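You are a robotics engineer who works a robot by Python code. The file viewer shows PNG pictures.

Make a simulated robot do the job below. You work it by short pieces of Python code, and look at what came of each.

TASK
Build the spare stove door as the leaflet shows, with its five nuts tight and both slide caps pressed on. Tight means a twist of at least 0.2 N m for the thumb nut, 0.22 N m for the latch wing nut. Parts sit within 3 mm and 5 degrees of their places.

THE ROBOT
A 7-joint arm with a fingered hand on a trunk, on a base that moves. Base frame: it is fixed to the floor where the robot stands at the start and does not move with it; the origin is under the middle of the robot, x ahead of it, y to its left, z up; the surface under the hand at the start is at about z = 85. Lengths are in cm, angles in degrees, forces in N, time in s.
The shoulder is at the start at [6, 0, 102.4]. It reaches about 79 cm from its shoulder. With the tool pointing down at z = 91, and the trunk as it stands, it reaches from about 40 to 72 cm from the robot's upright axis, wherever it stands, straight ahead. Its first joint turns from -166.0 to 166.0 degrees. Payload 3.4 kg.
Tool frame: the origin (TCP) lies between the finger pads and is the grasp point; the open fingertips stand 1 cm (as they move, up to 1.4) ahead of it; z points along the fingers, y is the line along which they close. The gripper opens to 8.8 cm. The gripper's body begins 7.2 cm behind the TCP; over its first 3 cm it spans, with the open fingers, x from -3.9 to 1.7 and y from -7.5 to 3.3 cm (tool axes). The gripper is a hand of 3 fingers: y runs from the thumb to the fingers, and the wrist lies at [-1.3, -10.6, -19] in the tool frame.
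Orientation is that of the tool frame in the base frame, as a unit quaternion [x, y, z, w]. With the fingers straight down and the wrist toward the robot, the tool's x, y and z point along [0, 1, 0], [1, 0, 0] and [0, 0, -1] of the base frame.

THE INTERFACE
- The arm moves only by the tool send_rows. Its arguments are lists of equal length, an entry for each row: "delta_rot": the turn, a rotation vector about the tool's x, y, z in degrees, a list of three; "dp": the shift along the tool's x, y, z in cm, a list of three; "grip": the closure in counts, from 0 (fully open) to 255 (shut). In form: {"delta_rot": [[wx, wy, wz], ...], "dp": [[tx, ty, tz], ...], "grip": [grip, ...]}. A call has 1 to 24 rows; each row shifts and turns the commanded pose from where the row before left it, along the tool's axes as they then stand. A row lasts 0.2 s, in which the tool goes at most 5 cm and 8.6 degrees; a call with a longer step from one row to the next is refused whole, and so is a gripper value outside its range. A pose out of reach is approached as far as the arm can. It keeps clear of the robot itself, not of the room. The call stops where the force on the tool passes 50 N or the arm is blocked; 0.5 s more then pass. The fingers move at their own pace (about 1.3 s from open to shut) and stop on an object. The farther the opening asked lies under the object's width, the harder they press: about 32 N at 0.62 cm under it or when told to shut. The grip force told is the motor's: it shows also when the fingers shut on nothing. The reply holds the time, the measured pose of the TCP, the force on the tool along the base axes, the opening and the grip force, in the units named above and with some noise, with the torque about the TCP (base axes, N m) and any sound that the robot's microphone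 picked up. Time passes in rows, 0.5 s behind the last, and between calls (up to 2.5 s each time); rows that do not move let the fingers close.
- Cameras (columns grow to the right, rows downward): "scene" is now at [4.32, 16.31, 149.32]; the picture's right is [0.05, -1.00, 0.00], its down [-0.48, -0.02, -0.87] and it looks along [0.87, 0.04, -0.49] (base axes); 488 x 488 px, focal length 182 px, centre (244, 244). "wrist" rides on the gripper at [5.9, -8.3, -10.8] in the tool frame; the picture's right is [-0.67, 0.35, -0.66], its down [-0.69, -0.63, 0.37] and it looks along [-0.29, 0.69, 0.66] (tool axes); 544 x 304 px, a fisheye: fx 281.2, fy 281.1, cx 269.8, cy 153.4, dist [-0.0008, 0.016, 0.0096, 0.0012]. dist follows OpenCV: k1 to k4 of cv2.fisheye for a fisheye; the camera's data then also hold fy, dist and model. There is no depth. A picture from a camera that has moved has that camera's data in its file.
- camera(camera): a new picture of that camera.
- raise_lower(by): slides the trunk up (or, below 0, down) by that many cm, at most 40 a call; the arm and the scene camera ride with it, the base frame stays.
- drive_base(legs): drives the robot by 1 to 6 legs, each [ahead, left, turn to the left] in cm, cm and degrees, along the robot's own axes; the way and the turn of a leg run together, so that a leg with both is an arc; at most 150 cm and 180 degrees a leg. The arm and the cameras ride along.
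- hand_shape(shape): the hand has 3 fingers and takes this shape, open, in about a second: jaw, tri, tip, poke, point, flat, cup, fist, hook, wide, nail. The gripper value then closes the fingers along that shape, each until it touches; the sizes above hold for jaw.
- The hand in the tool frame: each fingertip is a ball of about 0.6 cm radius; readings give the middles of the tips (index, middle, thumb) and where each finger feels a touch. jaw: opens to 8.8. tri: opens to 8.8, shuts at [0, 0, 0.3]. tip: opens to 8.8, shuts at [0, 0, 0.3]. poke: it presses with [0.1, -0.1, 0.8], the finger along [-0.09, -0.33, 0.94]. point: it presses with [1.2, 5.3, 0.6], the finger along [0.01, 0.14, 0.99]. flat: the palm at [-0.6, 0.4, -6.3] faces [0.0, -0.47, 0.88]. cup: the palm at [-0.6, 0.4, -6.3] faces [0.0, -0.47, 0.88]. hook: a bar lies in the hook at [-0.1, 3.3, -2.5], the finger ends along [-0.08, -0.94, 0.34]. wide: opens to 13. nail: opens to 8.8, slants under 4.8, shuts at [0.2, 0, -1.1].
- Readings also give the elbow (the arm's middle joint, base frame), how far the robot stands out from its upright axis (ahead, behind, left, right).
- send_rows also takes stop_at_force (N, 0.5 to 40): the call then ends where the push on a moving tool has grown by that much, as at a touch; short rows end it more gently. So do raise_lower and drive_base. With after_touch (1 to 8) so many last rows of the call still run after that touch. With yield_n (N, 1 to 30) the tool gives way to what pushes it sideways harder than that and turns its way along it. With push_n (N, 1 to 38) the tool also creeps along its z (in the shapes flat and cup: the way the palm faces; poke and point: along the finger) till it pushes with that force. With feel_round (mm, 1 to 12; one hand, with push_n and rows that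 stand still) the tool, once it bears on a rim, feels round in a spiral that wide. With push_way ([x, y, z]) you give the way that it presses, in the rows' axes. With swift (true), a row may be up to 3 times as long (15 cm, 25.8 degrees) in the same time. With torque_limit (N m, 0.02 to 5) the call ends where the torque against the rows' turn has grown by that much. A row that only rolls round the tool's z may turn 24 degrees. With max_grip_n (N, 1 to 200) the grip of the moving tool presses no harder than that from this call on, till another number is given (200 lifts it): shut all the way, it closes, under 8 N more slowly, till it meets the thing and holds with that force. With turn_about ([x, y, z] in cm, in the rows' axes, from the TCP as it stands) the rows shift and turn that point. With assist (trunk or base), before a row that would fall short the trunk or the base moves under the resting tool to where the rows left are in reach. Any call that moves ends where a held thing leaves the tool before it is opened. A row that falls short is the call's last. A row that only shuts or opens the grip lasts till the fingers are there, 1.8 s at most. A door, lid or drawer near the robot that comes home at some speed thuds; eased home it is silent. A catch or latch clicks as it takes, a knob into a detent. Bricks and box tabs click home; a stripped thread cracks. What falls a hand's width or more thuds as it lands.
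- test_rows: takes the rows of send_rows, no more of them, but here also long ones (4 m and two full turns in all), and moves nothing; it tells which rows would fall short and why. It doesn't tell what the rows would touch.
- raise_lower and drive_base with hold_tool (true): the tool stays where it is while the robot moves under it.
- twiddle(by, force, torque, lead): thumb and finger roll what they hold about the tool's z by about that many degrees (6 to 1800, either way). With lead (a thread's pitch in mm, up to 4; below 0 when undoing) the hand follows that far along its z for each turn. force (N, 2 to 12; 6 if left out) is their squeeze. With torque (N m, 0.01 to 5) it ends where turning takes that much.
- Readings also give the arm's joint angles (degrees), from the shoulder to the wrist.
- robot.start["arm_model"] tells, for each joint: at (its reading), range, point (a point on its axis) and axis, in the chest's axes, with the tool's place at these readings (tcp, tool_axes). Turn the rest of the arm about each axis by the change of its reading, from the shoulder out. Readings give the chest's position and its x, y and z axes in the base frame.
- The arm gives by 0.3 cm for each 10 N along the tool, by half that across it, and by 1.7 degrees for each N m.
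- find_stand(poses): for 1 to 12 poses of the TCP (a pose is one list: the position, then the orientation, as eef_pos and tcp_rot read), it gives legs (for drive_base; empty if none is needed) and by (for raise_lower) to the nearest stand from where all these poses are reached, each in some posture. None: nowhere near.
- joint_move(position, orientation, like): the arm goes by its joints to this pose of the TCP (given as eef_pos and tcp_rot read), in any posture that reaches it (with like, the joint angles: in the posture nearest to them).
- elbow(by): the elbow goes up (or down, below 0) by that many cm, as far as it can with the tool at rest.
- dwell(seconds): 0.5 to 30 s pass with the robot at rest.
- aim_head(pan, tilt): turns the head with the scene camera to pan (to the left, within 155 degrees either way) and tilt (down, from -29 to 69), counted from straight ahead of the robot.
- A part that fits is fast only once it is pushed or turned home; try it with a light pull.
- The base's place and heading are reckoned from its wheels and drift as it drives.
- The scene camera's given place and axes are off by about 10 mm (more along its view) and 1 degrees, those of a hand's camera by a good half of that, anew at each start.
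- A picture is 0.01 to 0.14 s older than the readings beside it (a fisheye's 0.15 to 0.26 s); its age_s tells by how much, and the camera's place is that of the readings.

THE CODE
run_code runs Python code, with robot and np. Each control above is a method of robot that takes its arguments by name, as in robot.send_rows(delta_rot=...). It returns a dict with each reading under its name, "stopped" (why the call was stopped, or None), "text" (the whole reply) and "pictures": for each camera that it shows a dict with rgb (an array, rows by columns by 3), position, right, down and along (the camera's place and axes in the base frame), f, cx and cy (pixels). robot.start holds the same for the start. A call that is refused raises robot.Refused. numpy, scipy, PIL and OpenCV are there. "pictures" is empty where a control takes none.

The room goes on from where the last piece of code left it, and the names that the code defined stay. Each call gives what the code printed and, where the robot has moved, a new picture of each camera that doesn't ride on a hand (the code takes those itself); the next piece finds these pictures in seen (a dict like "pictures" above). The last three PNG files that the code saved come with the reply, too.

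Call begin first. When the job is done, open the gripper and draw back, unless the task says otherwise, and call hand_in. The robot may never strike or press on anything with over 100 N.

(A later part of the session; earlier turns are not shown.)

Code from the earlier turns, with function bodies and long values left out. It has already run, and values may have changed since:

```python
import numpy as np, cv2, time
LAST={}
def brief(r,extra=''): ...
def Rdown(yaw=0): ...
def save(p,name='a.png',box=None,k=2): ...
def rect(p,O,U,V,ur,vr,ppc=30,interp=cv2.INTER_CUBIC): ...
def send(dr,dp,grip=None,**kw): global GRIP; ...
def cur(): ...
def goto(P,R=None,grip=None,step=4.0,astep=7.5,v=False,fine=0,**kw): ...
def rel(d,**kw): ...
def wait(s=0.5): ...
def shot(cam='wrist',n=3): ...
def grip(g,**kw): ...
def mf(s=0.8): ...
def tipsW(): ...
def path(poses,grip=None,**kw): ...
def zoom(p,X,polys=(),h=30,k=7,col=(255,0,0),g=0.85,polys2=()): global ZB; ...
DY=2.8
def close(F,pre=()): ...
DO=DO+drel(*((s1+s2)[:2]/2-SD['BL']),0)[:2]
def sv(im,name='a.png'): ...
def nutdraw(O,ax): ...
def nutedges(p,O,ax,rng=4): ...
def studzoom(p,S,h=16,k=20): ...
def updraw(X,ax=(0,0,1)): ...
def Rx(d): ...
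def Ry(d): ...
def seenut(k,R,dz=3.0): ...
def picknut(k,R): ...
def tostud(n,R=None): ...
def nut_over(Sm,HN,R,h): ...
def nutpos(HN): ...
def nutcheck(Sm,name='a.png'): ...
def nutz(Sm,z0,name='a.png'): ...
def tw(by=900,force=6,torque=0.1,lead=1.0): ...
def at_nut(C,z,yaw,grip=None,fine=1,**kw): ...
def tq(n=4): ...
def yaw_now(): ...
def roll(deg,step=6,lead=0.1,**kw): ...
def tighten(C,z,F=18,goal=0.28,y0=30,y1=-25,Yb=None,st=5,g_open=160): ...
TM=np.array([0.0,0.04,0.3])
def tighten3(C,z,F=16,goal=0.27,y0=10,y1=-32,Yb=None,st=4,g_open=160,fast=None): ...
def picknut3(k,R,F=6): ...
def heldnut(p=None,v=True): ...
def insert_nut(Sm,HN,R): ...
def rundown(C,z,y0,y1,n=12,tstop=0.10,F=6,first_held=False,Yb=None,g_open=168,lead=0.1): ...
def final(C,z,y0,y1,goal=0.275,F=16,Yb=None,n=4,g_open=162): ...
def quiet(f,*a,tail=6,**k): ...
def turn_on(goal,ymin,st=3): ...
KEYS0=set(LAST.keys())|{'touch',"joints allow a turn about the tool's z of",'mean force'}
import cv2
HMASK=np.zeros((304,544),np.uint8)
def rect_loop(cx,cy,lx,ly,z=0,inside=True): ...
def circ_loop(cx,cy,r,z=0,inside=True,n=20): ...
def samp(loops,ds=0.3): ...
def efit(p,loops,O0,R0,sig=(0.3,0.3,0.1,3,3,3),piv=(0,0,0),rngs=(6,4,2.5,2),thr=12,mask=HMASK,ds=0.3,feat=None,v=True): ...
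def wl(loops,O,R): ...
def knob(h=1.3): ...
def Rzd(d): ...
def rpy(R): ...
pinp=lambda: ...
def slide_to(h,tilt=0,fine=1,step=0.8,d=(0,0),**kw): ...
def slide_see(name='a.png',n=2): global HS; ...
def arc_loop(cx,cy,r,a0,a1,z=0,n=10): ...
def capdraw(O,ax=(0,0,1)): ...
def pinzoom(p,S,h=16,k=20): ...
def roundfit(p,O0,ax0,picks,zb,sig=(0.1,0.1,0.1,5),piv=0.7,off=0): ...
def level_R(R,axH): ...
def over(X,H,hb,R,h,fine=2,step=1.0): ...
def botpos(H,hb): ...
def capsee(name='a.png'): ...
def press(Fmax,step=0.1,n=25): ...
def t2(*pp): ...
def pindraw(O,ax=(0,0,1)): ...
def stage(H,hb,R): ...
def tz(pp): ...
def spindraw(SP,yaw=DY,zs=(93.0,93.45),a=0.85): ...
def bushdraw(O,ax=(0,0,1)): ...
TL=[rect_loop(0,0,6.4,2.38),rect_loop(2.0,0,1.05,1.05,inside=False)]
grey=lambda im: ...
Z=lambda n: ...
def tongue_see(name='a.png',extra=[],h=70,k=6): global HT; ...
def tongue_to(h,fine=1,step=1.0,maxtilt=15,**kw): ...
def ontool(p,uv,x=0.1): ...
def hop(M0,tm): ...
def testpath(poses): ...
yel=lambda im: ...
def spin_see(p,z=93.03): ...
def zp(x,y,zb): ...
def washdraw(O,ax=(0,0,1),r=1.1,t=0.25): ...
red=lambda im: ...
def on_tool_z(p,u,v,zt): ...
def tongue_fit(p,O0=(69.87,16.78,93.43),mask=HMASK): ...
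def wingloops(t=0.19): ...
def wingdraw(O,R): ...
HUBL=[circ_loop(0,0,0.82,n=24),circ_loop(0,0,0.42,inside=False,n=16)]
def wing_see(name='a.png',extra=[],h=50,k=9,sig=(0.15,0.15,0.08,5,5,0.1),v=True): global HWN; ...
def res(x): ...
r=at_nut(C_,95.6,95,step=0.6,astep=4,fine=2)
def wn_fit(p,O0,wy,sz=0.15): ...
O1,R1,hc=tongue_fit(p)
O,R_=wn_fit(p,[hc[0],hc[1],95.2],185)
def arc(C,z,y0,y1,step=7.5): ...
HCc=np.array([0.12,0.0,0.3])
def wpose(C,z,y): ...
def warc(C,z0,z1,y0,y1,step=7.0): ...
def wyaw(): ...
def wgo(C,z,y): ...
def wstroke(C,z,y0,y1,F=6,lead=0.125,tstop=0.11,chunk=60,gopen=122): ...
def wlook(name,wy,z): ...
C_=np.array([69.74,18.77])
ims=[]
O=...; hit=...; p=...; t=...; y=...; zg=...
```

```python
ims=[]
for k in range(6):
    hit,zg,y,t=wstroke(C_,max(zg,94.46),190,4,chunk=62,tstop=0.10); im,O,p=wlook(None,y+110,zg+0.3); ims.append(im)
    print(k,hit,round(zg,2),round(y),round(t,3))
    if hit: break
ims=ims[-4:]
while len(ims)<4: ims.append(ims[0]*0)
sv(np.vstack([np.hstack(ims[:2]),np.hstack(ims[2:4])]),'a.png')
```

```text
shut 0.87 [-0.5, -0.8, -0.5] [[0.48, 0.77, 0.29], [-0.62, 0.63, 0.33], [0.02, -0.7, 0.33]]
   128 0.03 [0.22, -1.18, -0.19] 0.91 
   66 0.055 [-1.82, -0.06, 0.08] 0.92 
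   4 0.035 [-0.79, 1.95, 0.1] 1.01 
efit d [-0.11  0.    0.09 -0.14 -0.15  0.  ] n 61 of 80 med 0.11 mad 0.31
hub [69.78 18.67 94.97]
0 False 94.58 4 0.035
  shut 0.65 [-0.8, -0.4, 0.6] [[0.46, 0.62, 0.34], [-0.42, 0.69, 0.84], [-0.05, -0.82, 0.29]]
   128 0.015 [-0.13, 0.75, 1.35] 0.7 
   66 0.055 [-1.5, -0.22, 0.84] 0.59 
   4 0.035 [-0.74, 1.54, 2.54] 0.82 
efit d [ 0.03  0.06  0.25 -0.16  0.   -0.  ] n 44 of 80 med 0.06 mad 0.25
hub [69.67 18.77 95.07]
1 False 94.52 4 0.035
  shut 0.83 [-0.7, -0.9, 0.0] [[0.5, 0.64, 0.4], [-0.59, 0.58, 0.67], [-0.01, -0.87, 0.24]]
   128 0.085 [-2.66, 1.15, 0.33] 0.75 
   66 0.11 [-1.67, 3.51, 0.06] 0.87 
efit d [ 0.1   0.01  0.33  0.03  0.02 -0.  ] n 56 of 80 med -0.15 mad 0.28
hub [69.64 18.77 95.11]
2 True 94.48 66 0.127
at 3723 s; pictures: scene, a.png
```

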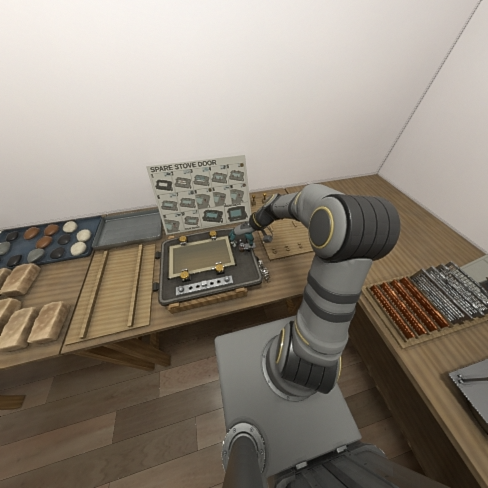

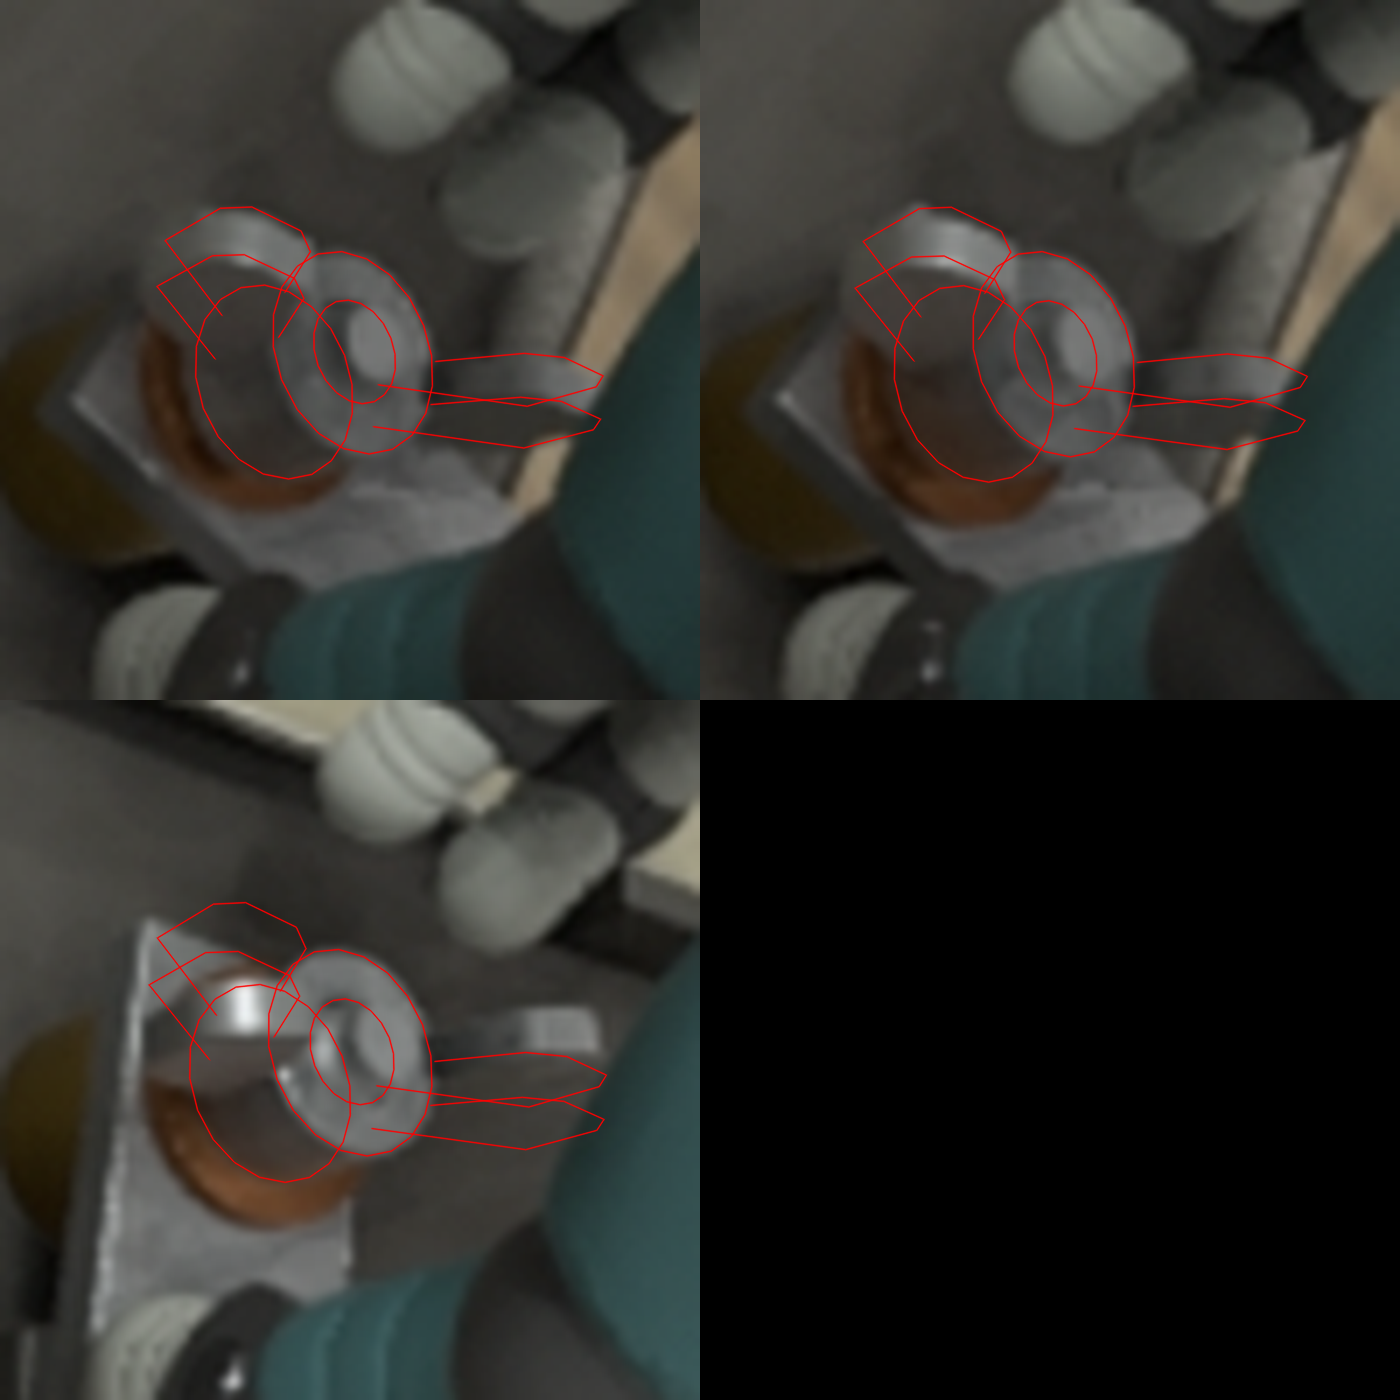

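```python
wgo(C_,94.55,106); p=shot('wrist',3); O1,R1,hc=tongue_fit(p); print(hc.round(2),rpy(R1))
O,R_=wn_fit(p,[hc[0],hc[1],94.85],204,sz=0.05); print(O.round(2)); sv(zoom(p,O,wingdraw(O,R_),h=50,k=8),'a.png')
print(tq(4))
```

```text
efit d [-0.01  0.12  0.   -0.03  0.04 -3.71] n 67 of 140 med 0.02 mad 0.14
[69.79 18.76 93.43] [-0.03  0.04 88.69]
efit d [ 0.    0.    0.01 -0.56  0.06 -0.  ] n 61 of 80 med -0.05 mad 0.29
[69.79 18.76 94.86]
[-0.01   0.012 -0.003]
at 3730 s; pictures: scene, a.png
```

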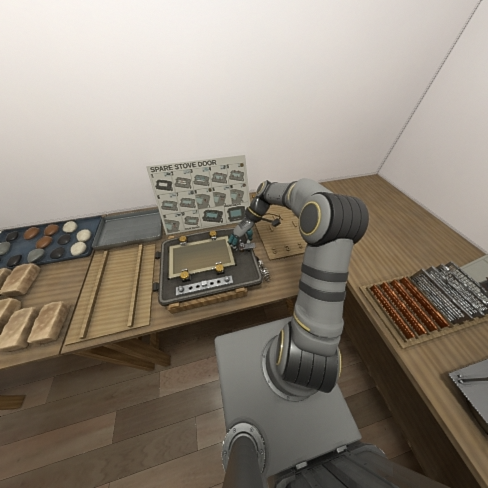

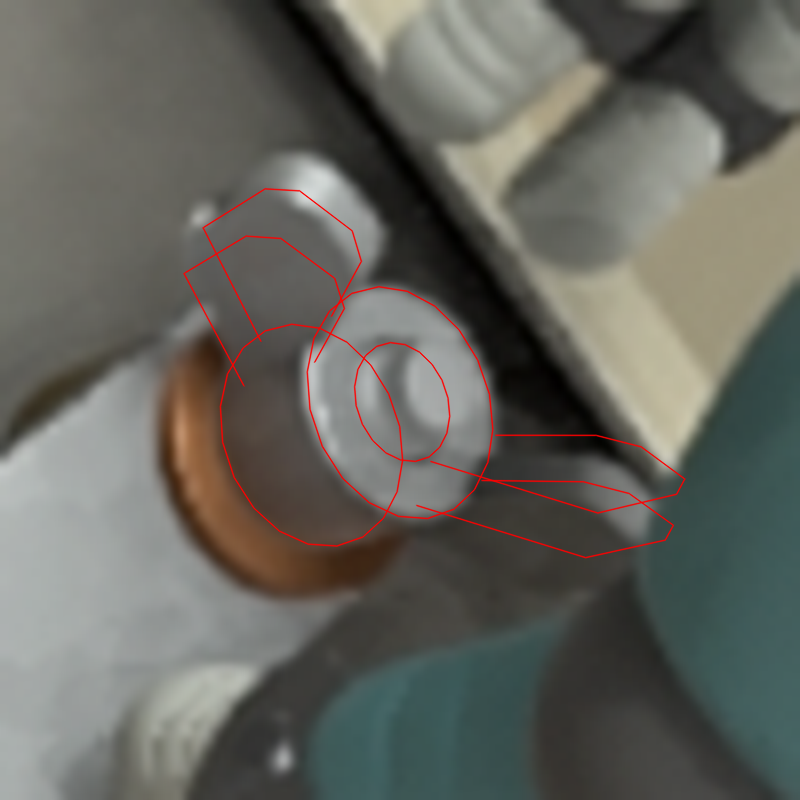

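```python
rel([0,0,3.2],step=1.0)
r=goto([73.5,19,98],Rdown(75),step=2,fine=1); 
p=shot('wrist',4); 
O1,R1=efit(p,TL[:1],[69.87,16.78,93.43],Rzd(91),sig=(0.3,0.3,0.05,2,2,5),feat=grey,ds=0.15,mask=HMASK,rngs=(6,4,3,2),thr=8); print(O1.round(2),rpy(R1),(O1+R1@[2,0,0]).round(2))
sv(zoom(p,O1,wl(TL[:1],O1,R1),h=70,k=7),'a.png'); save(p,'b.png')
```

```text
efit d [ 0.01  0.17  0.02 -1.75 -1.68 -2.12] n 100 of 114 med 0.0 mad 0.09
[69.7  16.79 93.45] [-1.72 -1.71 88.9 ] [69.74 18.79 93.51]
at 3733 s; pictures: scene, a.png, b.png
```

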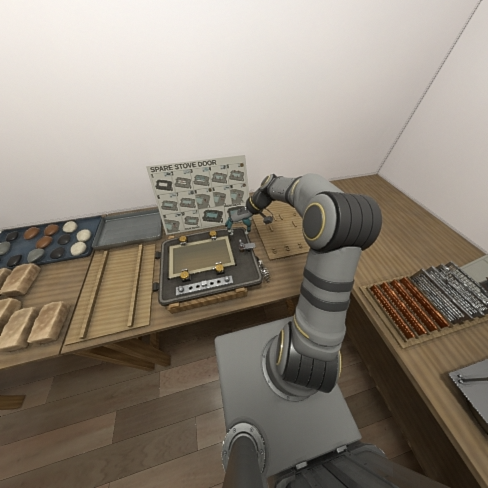

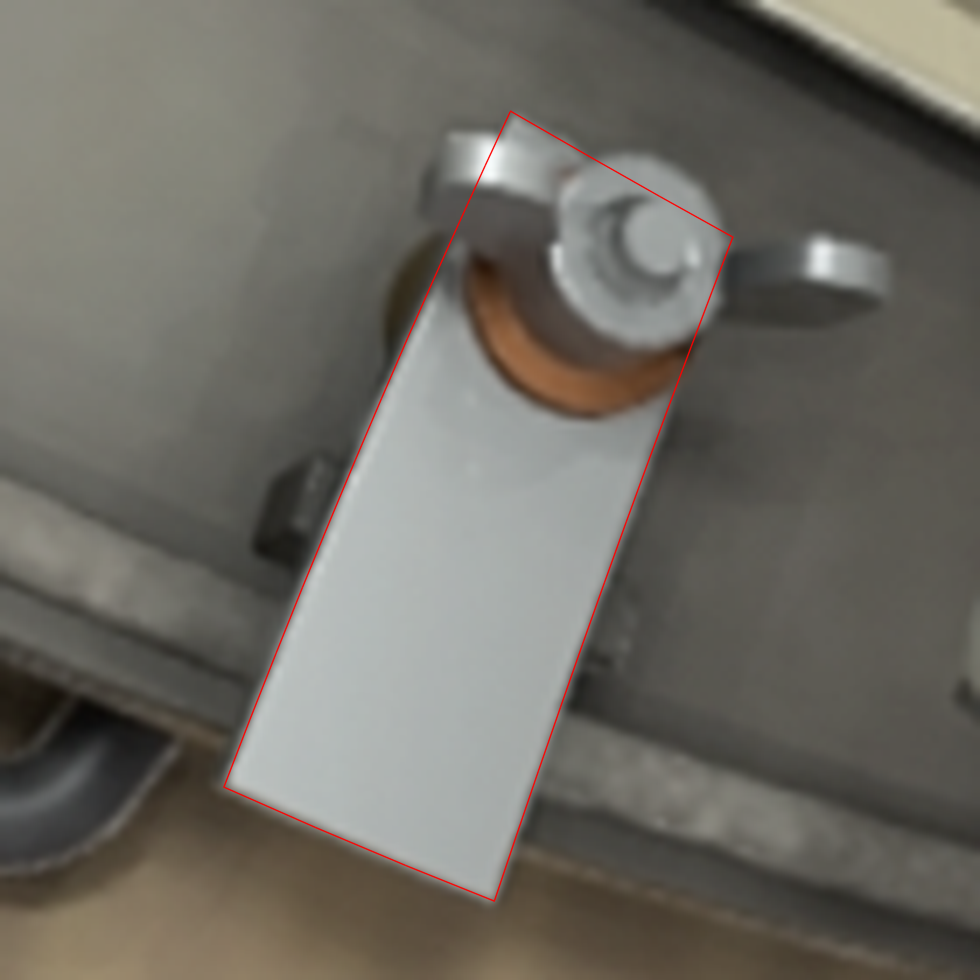

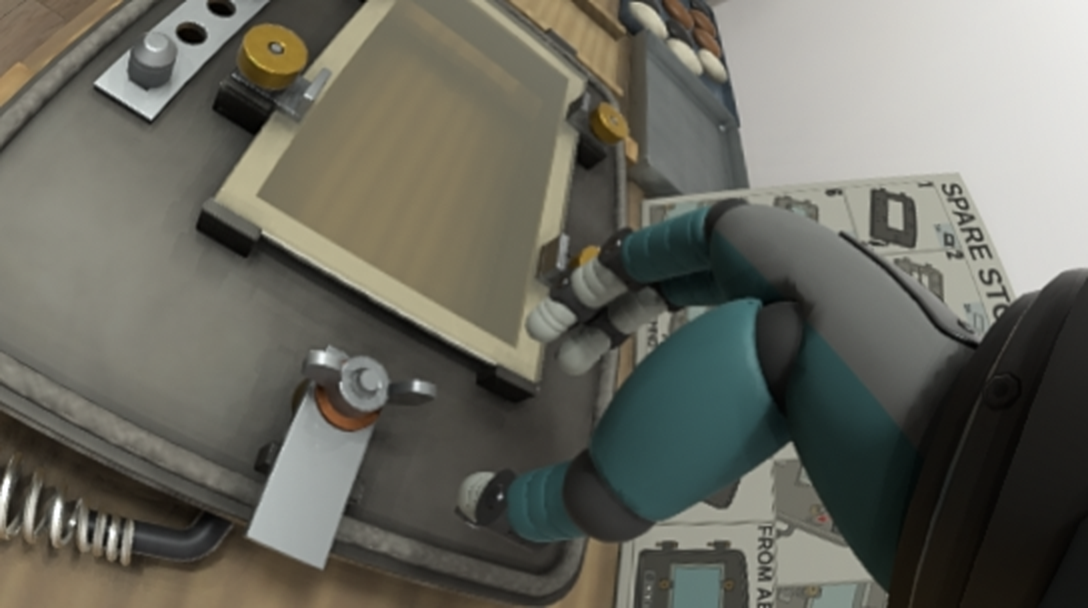

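```python
def rtop(p,z,a,b,ppc=40):
    # door-aligned top view; up=+a, left=+b
    ea=Rzd(DY)[:,0]; eb=Rzd(DY)[:,1]; O=np.array([DO[0],DO[1],z])+a[1]*ea+b[1]*eb
    return np.asarray(rect(p,O,-eb,-ea,(0,b[1]-b[0]),(0,a[1]-a[0]),ppc,cv2.INTER_CUBIC)).copy()
def grid(im,ppc=40,st=2):
    im=im.copy()
    for x in range(0,im.shape[1],ppc*st): im[:,x]=(255,0,0)
    for y in range(0,im.shape[0],ppc*st): im[y,:]=(255,0,0)
    return im
print(DO,DY)
sv(grid(rtop(p,92.3,(-12,12),(-24,-4))),'a.png'); sv(grid(rtop(p,93.43,(-4,4),(-24,-13),100),100,1),'b.png')
```

```text
[69.531 34.773] 2.8
at 3733 s; pictures: a.png, b.png
```

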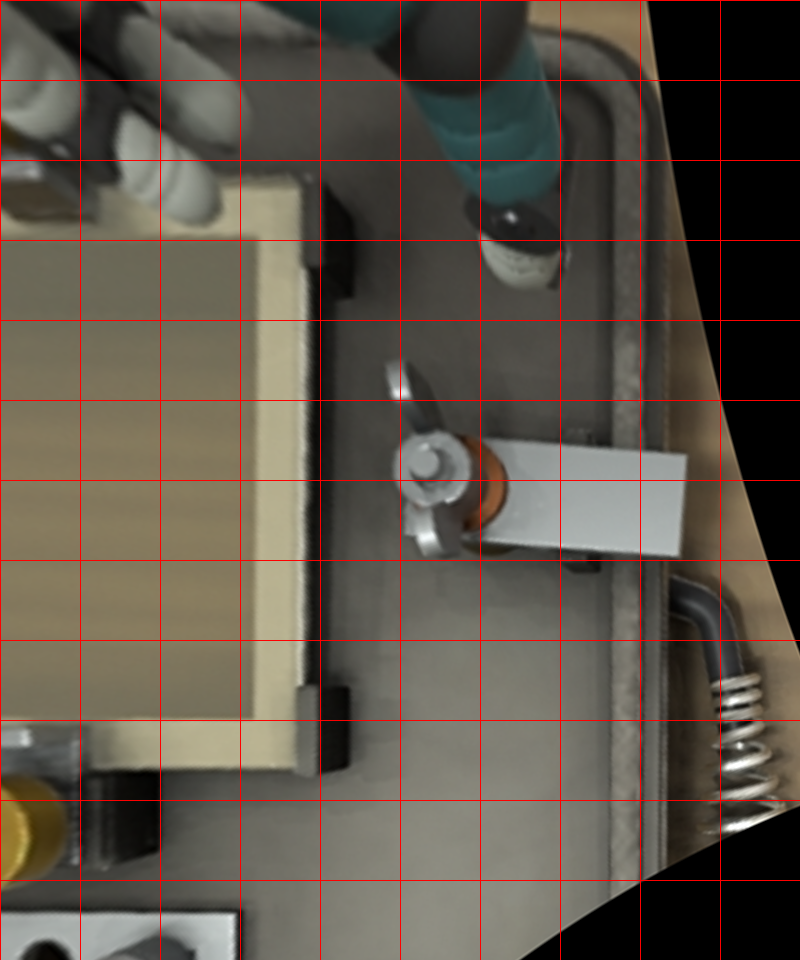

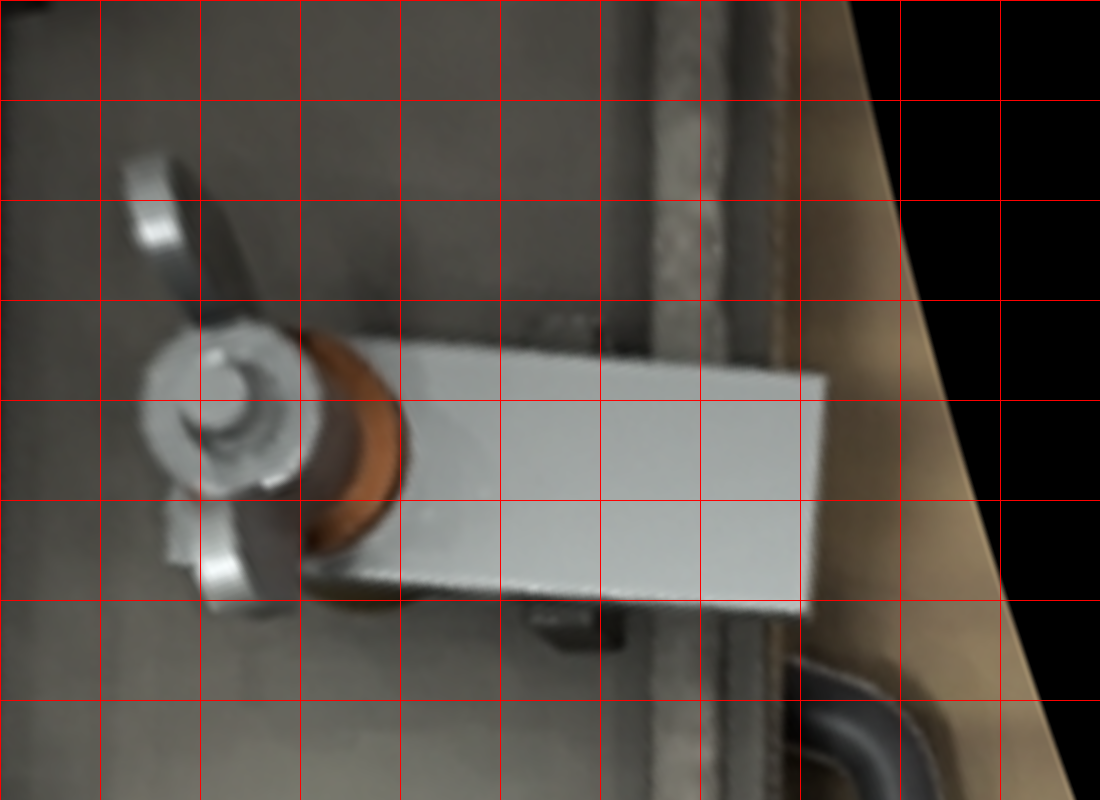

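```python
Rq=Rdown(8)
r=goto([71,15,98],Rq,step=2)
th=np.array(LAST['fingertips'][2]); print(th)
def tfit(p,yaw0=90):
    O1,R1=efit(p,TL[:1],[69.75,16.78,93.43],Rzd(yaw0),sig=(0.3,0.3,0.02,0.3,0.3,5),feat=grey,ds=0.15,mask=HMASK,rngs=(6,4,3,2),thr=8,v=False); return O1,R1,rpy(R1)[2]
r=goto(np.array([67.35,14.15,94.6])-Rq@th,Rq,step=1.2,fine=1)
r=goto(np.array([67.35,14.15,93.4])-Rq@th,Rq,step=0.3,fine=1,stop_at_force=3); brief(r); print(tipsW())
p=shot('wrist',3); O1,R1,yw=tfit(p); print(O1.round(2),yw,(O1+R1@[-2.6,1.19,0]).round(2))
sv(zoom(p,O1,wl(TL[:1],O1,R1),h=80,k=6),'a.png')
```

```text
[ 0.   -2.99  0.18]
 eef_pos=[70.32, 14.62, 93.63] tcp_rot=[0.655, 0.756, -0.003, -0.002] ft_force=[0.3, -0.7, 0.3] torque=[-0.04, -0.01, 0.05] finger_gap=4.6 finger_force=0.0   joints allow a turn about the tool's z of: [0.0, 0.0]
[[73.14 15.76 93.3 ]
 [73.33 14.27 93.34]
 [67.34 14.15 93.41]]
[69.65 16.67 93.44] 88.34 [68.38 14.11 93.43]
at 3741 s; pictures: scene, a.png
```

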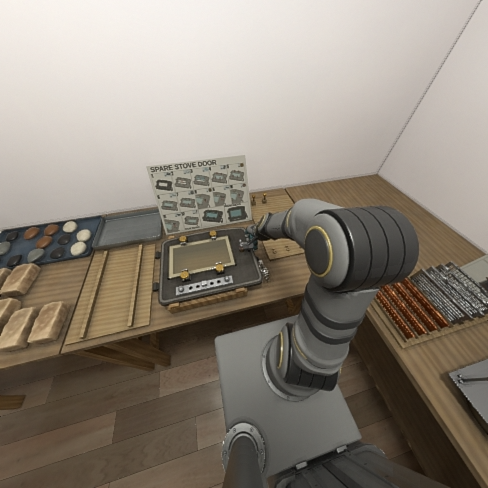

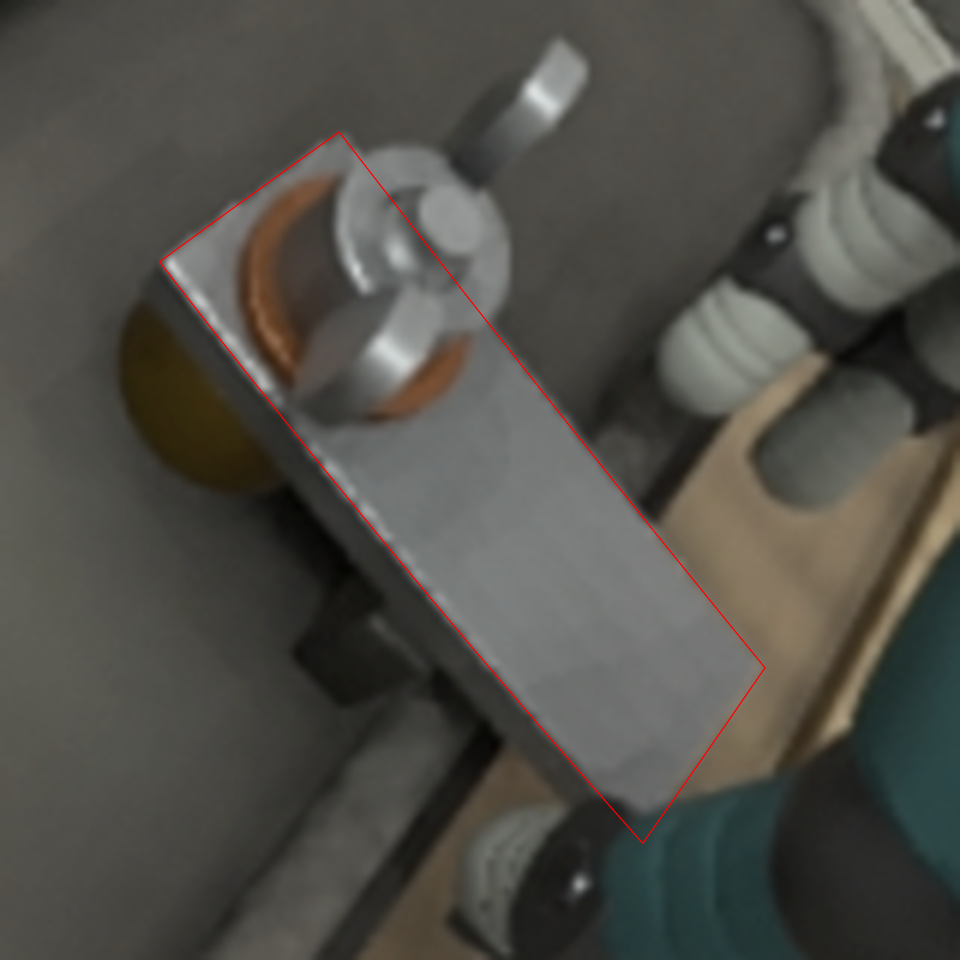

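```python
rel([0.35,0.1,0],step=0.2)
for i in range(9):
    rel([0.1,0,0]); f=mf(0.5); p=shot('wrist',2); O1,R1,yw=tfit(p,yw); print(i,tipsW()[2],f,round(yw,1),(O1+R1@[2,0,0]).round(2),LAST.get('touch'))
    if yw>93.0 or abs(f[0])>5: break
sv(zoom(p,O1,wl(TL[:1],O1,R1),h=80,k=6),'a.png')
```

```text
0 [67.79 14.25 93.41] [0.23 0.18 0.07] 88.6 [69.86 18.67 93.44] None
1 [67.89 14.26 93.42] [-0.37  0.25  0.21] 88.6 [69.86 18.72 93.44] [None, None, [-0.15, -2.41, 0.24]]
2 [67.92 14.2  93.31] [-1.97  0.86 -0.08] 88.6 [69.85 18.7  93.44] [None, None, [-0.06, -2.52, 0.29]]
3 [68.01 14.2  93.31] [-3.14 -0.39 -0.62] 88.7 [69.88 18.7  93.44] [None, None, [-0.13, -2.63, 0.26]]
4 [68.02 14.29 93.25] [-4.46 -0.49  0.14] 88.8 [69.95 18.71 93.44] [None, None, [-0.21, -2.58, 0.38]]
5 [68.12 14.29 93.25] [-6.14 -0.87 -0.27] 89.3 [69.8  18.77 93.44] [None, None, [-0.03, -2.54, 0.29]]
at 3748 s; pictures: scene, a.png
```

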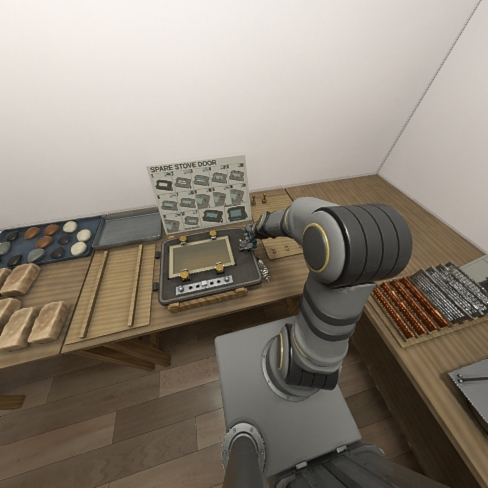

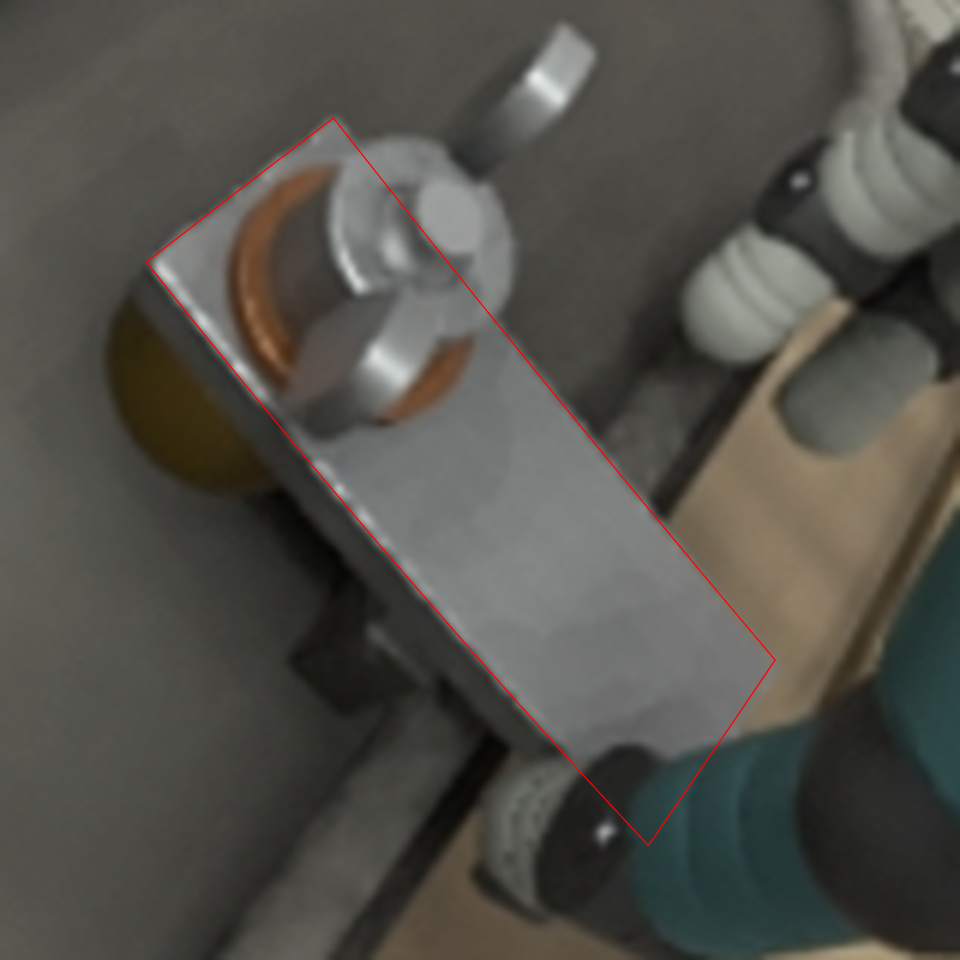

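```python
rel([-0.8,0,0],step=0.3); rel([0,0,4.5],step=1.2)
r=goto(*wpose(C_,97.8,30),step=2); wgo(C_,97.8,116); C_=np.array([69.77,18.76])
goto(*wpose(C_,94.75,116),step=0.8,fine=1)
def wback(C,z,y0,y1,F=8):
    wgo(C,z,y0); close(F); y=y0
    while y<y1-0.5:
        yn=min(y1,y+25); path(warc(C,z,z+0.125*(yn-y)/360,y,yn,5.0),torque_limit=0.3); z+=0.125*(yn-y)/360
        t=tq(2)[2]; y=wyaw(); print(round(y),round(t,3),LAST['ft_force'],LAST['finger_gap'],LAST['stopped'] or '')
        if LAST['stopped']: break
    grip(122); return z,y
z,y=wback(C_,94.75,116,190)
im,O,p=wlook('a.png',y+70,94.9); print(tfit(p,89)[2])
```

```text
eef_pos=[69.84, 19.0, 94.98] tcp_rot=[-0.224, 0.974, 0.001, -0.001] ft_force=[-0.5, 2.7, 0.0] torque=[0.02, 0.04, -0.04] finger_gap=0.82 finger_force=7.9   mean force: [-0.32, 2.46, 0.02] | touch: [[0.67, 0.58, 0.37], [-0.45, 0.4, 0.3], [0.16, -0.81, 0.13]]
141 -0.115 [2.1, 5.4, 0.8] 0.7 
166 -0.07 [-1.2, 5.7, 0.0] 0.5 
190 -0.065 [-2.4, 5.4, 0.2] 0.77 
efit d [-0.05 -0.21 -0.15  0.12  0.08 -0.  ] n 32 of 80 med -0.2 mad 0.24
hub [69.58 18.84 94.75]
88.14
at 3776 s; pictures: scene, a.png
```

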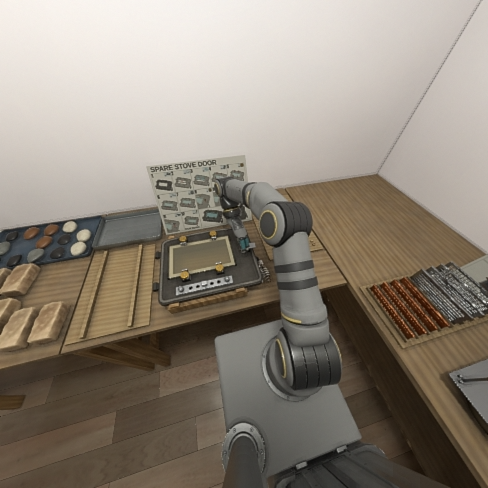

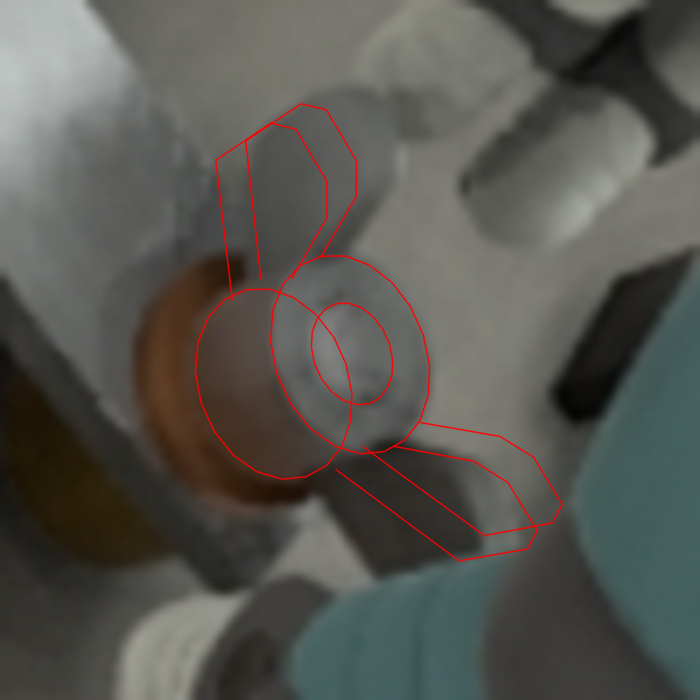

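```python
print(testpath(warc(C_,94.78,94.78,190,-4,8.4)[:24]))
z,y=wback(C_,94.78,-3,150,F=6)
im,O,p=wlook('a.png',y+65,94.9); print(tfit(p,89)[2])
```

```text
Traceback (most recent call last):
  File "code301", line 1, in <module>
    print(testpath(warc(C_,94.78,94.78,190,-4,8.4)[:24]))
          ~~~~~~~~^^^^^^^^^^^^^^^^^^^^^^^^^^^^^^^^^^^^^^
  File "code258", line 14, in testpath
    return robot.test_rows(delta_rot=[list(map(float,a)) for a in dr],dp=[list(map(float,a)) for a in dp],grip=[GRIP]*len(dr))['text']
           ~~~~~~~~~~~~~~~^^^^^^^^^^^^^^^^^^^^^^^^^^^^^^^^^^^^^^^^^^^^^^^^^^^^^^^^^^^^^^^^^^^^^^^^^^^^^^^^^^^^^^^^^^^^^^^^^^^^
Refused: delta_rot must be a list of 1 to 24 entries
at 3776 s; pictures: none, as the robot has not moved
```

```python
def wgo(C,z,y):
    y0=wyaw()
    if abs(y-y0)>3: path(warc(C,z,z,y0,y,7.4))
    return goto(*wpose(C,z,y),fine=1,step=0.6)
z,y=wback(C_,94.78,-2,148,F=6)
im,O,p=wlook('a.png',y+65,94.9); print(tfit(p,89)[2])
```

```text
eef_pos=[69.65, 18.61, 95.11] tcp_rot=[0.72, 0.694, 0.0, -0.003] ft_force=[-1.0, -0.6, -0.2] torque=[0.02, 0.01, -0.06] finger_gap=0.75 finger_force=6.3   mean force: [-0.45, -0.24, 0.25] | touch: [[0.67, 0.73, 0.33], [-0.34, 0.51, 0.4], [0.06, -0.73, 0.32]]
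23 -0.03 [-2.6, -1.4, 0.2] 0.87 
48 -0.03 [-0.8, 0.0, 1.0] 0.76 
73 -0.02 [1.5, -2.7, -0.7] 0.65 
98 -0.05 [1.0, -1.0, 0.4] 0.72 
123 -0.05 [2.5, -0.7, 1.8] 0.67 
148 -0.03 [2.6, 2.1, 1.3] 0.66 
efit d [-0.06 -0.03  0.1  -0.51  0.11  0.  ] n 60 of 80 med 0.08 mad 0.34
hub [69.81 18.82 95.  ]
88.77
at 3804 s; pictures: scene, a.png
```

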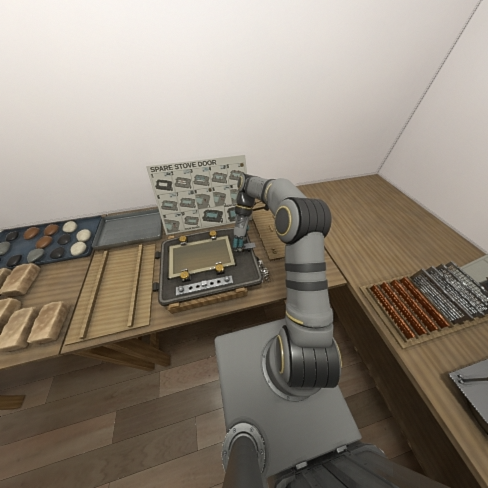

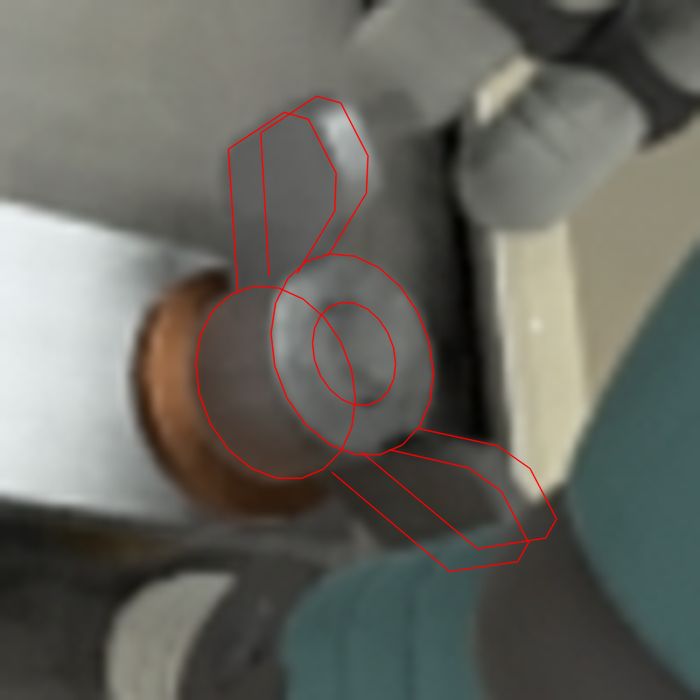

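```python
def push_tongue(goal=93.0,fmax=3.2):
    goto(cur()[0]+[0,0,3.3],step=1.2); wgo(C_,98,20)
    goto([71,15,98],Rq,step=2); th=np.array([0,-2.99,0.18])
    goto(np.array([67.45,14.25,94.6])-Rq@th,Rq,step=1.2,fine=1)
    goto(np.array([67.45,14.25,93.4])-Rq@th,Rq,step=0.3,fine=1,stop_at_force=3)
    rel([0.3,0,0],step=0.2); yw=89
    for i in range(10):
        rel([0.08,0,0]); f=mf(0.5); p=shot('wrist',2); O1,R1,yw=tfit(p,yw); print(i,tipsW()[2],f,round(yw,1),(O1+R1@[2,0,0]).round(2),LAST.get('touch'))
        if yw>goal or abs(f[0])>fmax: break
    rel([-0.6,0,0],step=0.3); wait(1); p=shot('wrist',2); O1,R1,yw=tfit(p,yw); print('released',round(yw,1),(O1+R1@[2,0,0]).round(2))
    sv(zoom(p,O1,wl(TL[:1],O1,R1),h=80,k=6),'a.png')
push_tongue()
```

```text
0 [67.81 14.2  93.3 ] [-0.07 -0.14 -0.11] 90.7 [69.79 18.74 93.44] None
1 [67.88 14.2  93.3 ] [-0.18  0.13  0.01] 91.3 [69.81 18.72 93.44] None
2 [67.95 14.2  93.29] [-0.08  0.33 -0.56] 91.8 [69.84 18.71 93.44] None
3 [68.04 14.2  93.27] [ 0.24  0.18 -0.05] 93.7 [69.78 18.74 93.44] None
released 93.7 [69.79 18.8  93.44]
at 3823 s; pictures: scene, a.png
```

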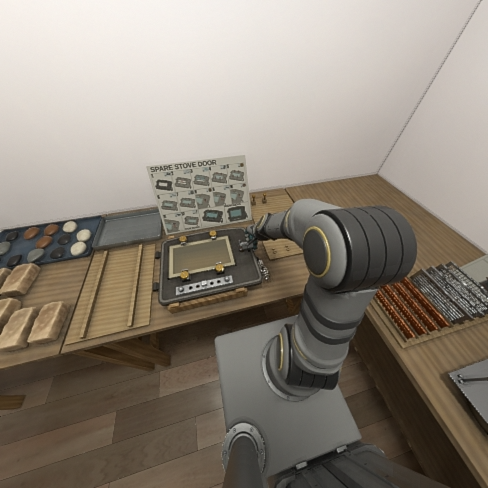

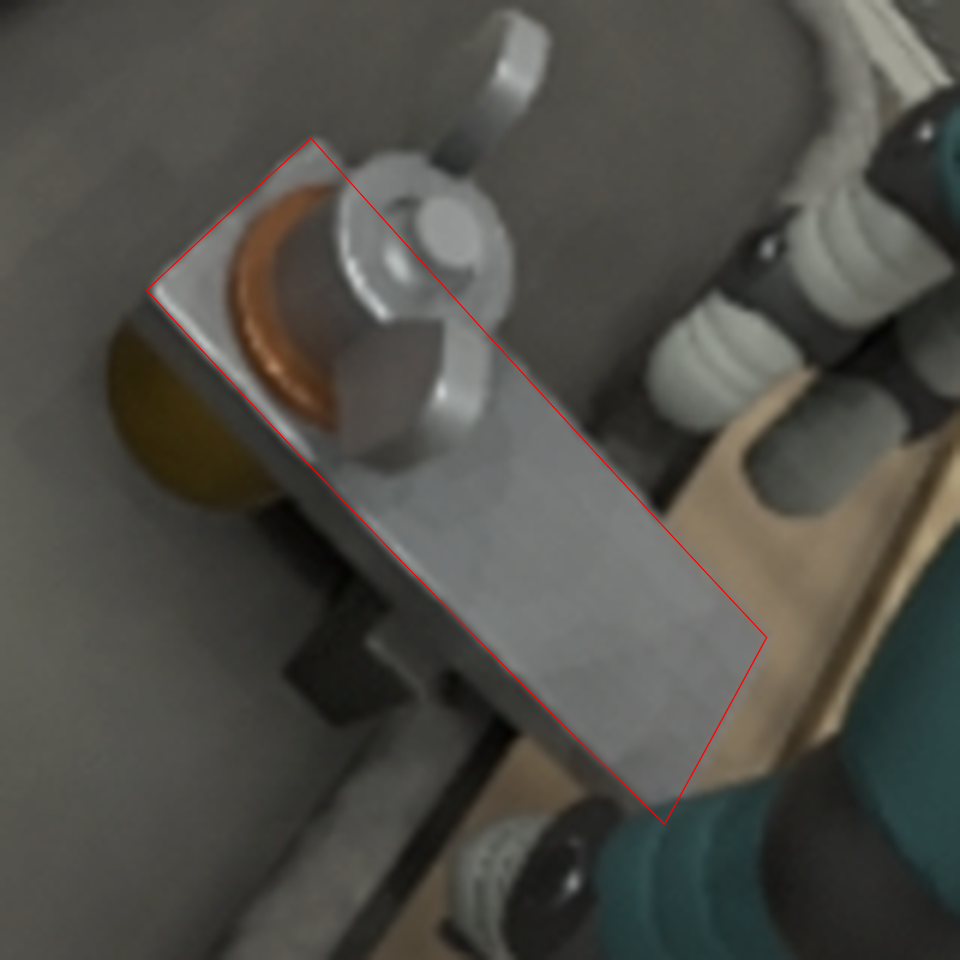

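```python
rel([0,0,4.6],step=1.2); goto(*wpose(C_,98,20),step=2); wgo(C_,98,120); goto(*wpose(C_,94.85,120),step=0.8,fine=1)
p=shot('wrist',3); print('tongue',tfit(p,93)[2])
hit,zg,y,t=wstroke(C_,94.85,120,4,chunk=58,tstop=0.10); im,O,p=wlook('a.png',y+110,94.95); print('tongue',tfit(p,93)[2],hit,zg)
if not hit:
    hit,zg,y,t=wstroke(C_,94.80,190,70,chunk=30,tstop=0.09); im,O,p=wlook('b.png',y+125,94.9); print('tongue',tfit(p,93)[2],hit,zg,y,t)
```

```text
tongue 93.63
  shut 0.57 [1.6, 0.5, 0.4] [[0.67, 0.53, 0.39], [-0.47, 0.61, 0.36], [0.09, -0.8, 0.3]]
   62 0.01 [-2.17, 0.11, 0.1] 0.58 
   4 0.02 [-2.86, 1.72, 0.43] 0.56 
efit d [ 0.07  0.09  0.07 -0.18 -0.16  0.  ] n 48 of 80 med 0.07 mad 0.18
hub [69.66 18.78 95.02]
tongue 93.96 False 94.80983584239948
  shut 0.89 [0.9, -0.1, -0.4] [[0.53, 0.58, 0.31], [-0.57, 0.65, 0.31], [-0.02, -0.76, 0.33]]
   160 0.045 [-0.45, -1.56, 0.3] 0.88 
   130 0.06 [-2.33, -1.82, 0.2] 0.74 
   100 0.105 [-3.37, -1.09, -0.07] 0.72 
efit d [ 0.14 -0.02  0.15 -0.09  0.05 -0.  ] n 51 of 80 med -0.04 mad 0.18
hub [69.66 18.68 95.05]
tongue 93.74 True 94.76872072785882 99.91569623343926 0.09999999999999999
at 3865 s; pictures: scene, a.png, b.png
```

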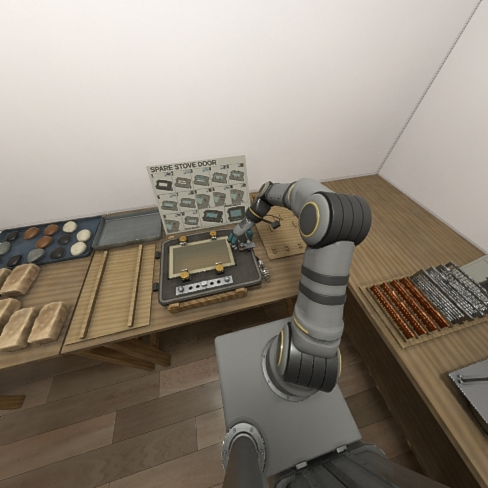

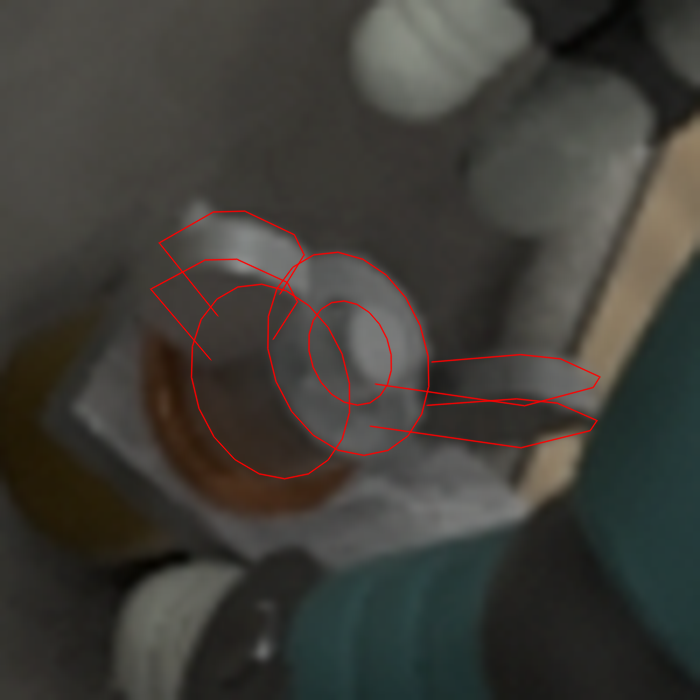

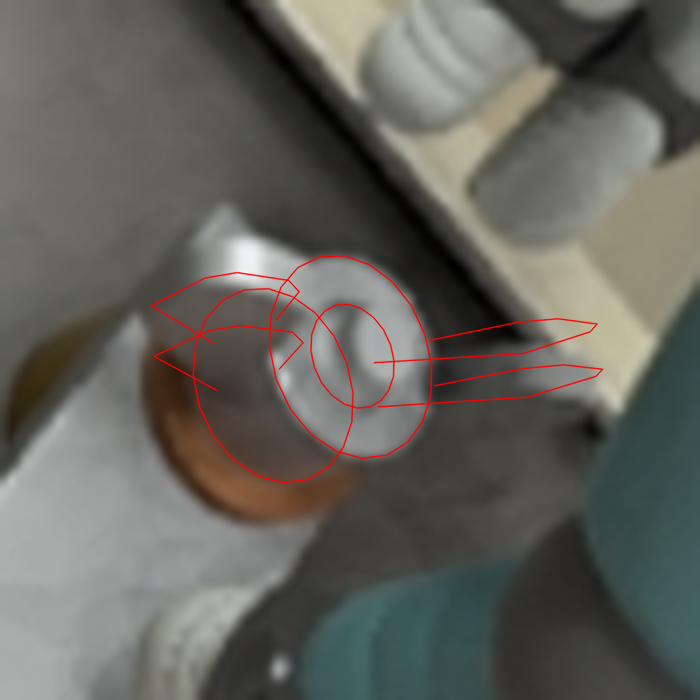

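```python
def wfinal(C,z,y0,y1,goal=0.29,F=16,st=4.0):
    wgo(C,z,y0); close(F); best=0; log=[]; ret=False; y=y0; C=np.array(C,float)
    while y-st>y1:
        path(warc(C,z,z,y,y-st,2.0)); y-=st
        t=LAST['torque'][2]
        if t>goal-0.08 or t<best-0.06: t=tq(4)[2]
        f=np.array(LAST['ft_force']); log.append(f"{y:.0f}:{t:.2f}/{np.hypot(*f[:2]):.0f}N/{LAST['finger_gap']:.1f}")
        ex=[k for k in LAST if k not in KEYS0]
        if ex: print('EXTRA',{k:LAST[k] for k in ex})
        if t>=goal: ret=True; break
        if t<best-0.07: log.append('slip'); break
        best=max(best,min(t,best+0.06))
        if LAST['stopped']: ret=None; break
        if np.hypot(*f[:2])>12: log.append('side'); break
    print(' '.join(log),LAST['ft_force'],LAST.get('touch'))
    if ret: print('held',tq(5))
    grip(122); print('open',tq(3)); return ret,y
ok,y=wfinal(C_,94.72,118,10)
im,O,p=wlook('a.png',y+115,94.85); print(ok,y,'tongue',tfit(p,93)[2])
```

```text
eef_pos=[69.86, 18.91, 94.96] tcp_rot=[-0.243, 0.97, 0.001, -0.001] ft_force=[0.5, -0.1, 0.3] torque=[0.02, -0.01, 0.04] finger_gap=0.98 finger_force=13.2   mean force: [0.57, 0.12, -0.33] | touch: [[0.53, 0.66, 0.24], [-0.68, 0.32, 0.18], [-0.03, -0.84, 0.18]]
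114:0.07/1N/0.8 110:0.08/2N/0.8 106:0.11/1N/0.8 102:0.09/2N/0.8 98:0.12/3N/0.8 94:0.07/4N/0.8 90:0.07/4N/0.7 86:0.07/4N/0.7 82:0.08/8N/0.7 78:0.13/7N/0.7 74:0.12/7N/0.7 70:0.12/6N/0.8 66:0.13/7N/0.8 62:0.16/7N/0.8 58:0.15/8N/0.9 54:0.15/7N/0.8 50:0.18/6N/0.8 46:0.19/6N/0.8 42:0.14/6N/0.8 38:0.01/7N/0.8 slip [-6.2, 2.7, 0.2] [[0.37, 0.48, 0.18], [-0.38, 0.61, 0.7], [0.13, -0.9, 0.18]]
open [-0.01   0.    -0.003]
efit d [-0.13  0.07  0.04 -0.04  0.07 -0.  ] n 46 of 80 med 0.15 mad 0.46
hub [69.85 18.64 94.89]
False 38.0 tongue 93.4
at 3897 s; pictures: scene, a.png
```

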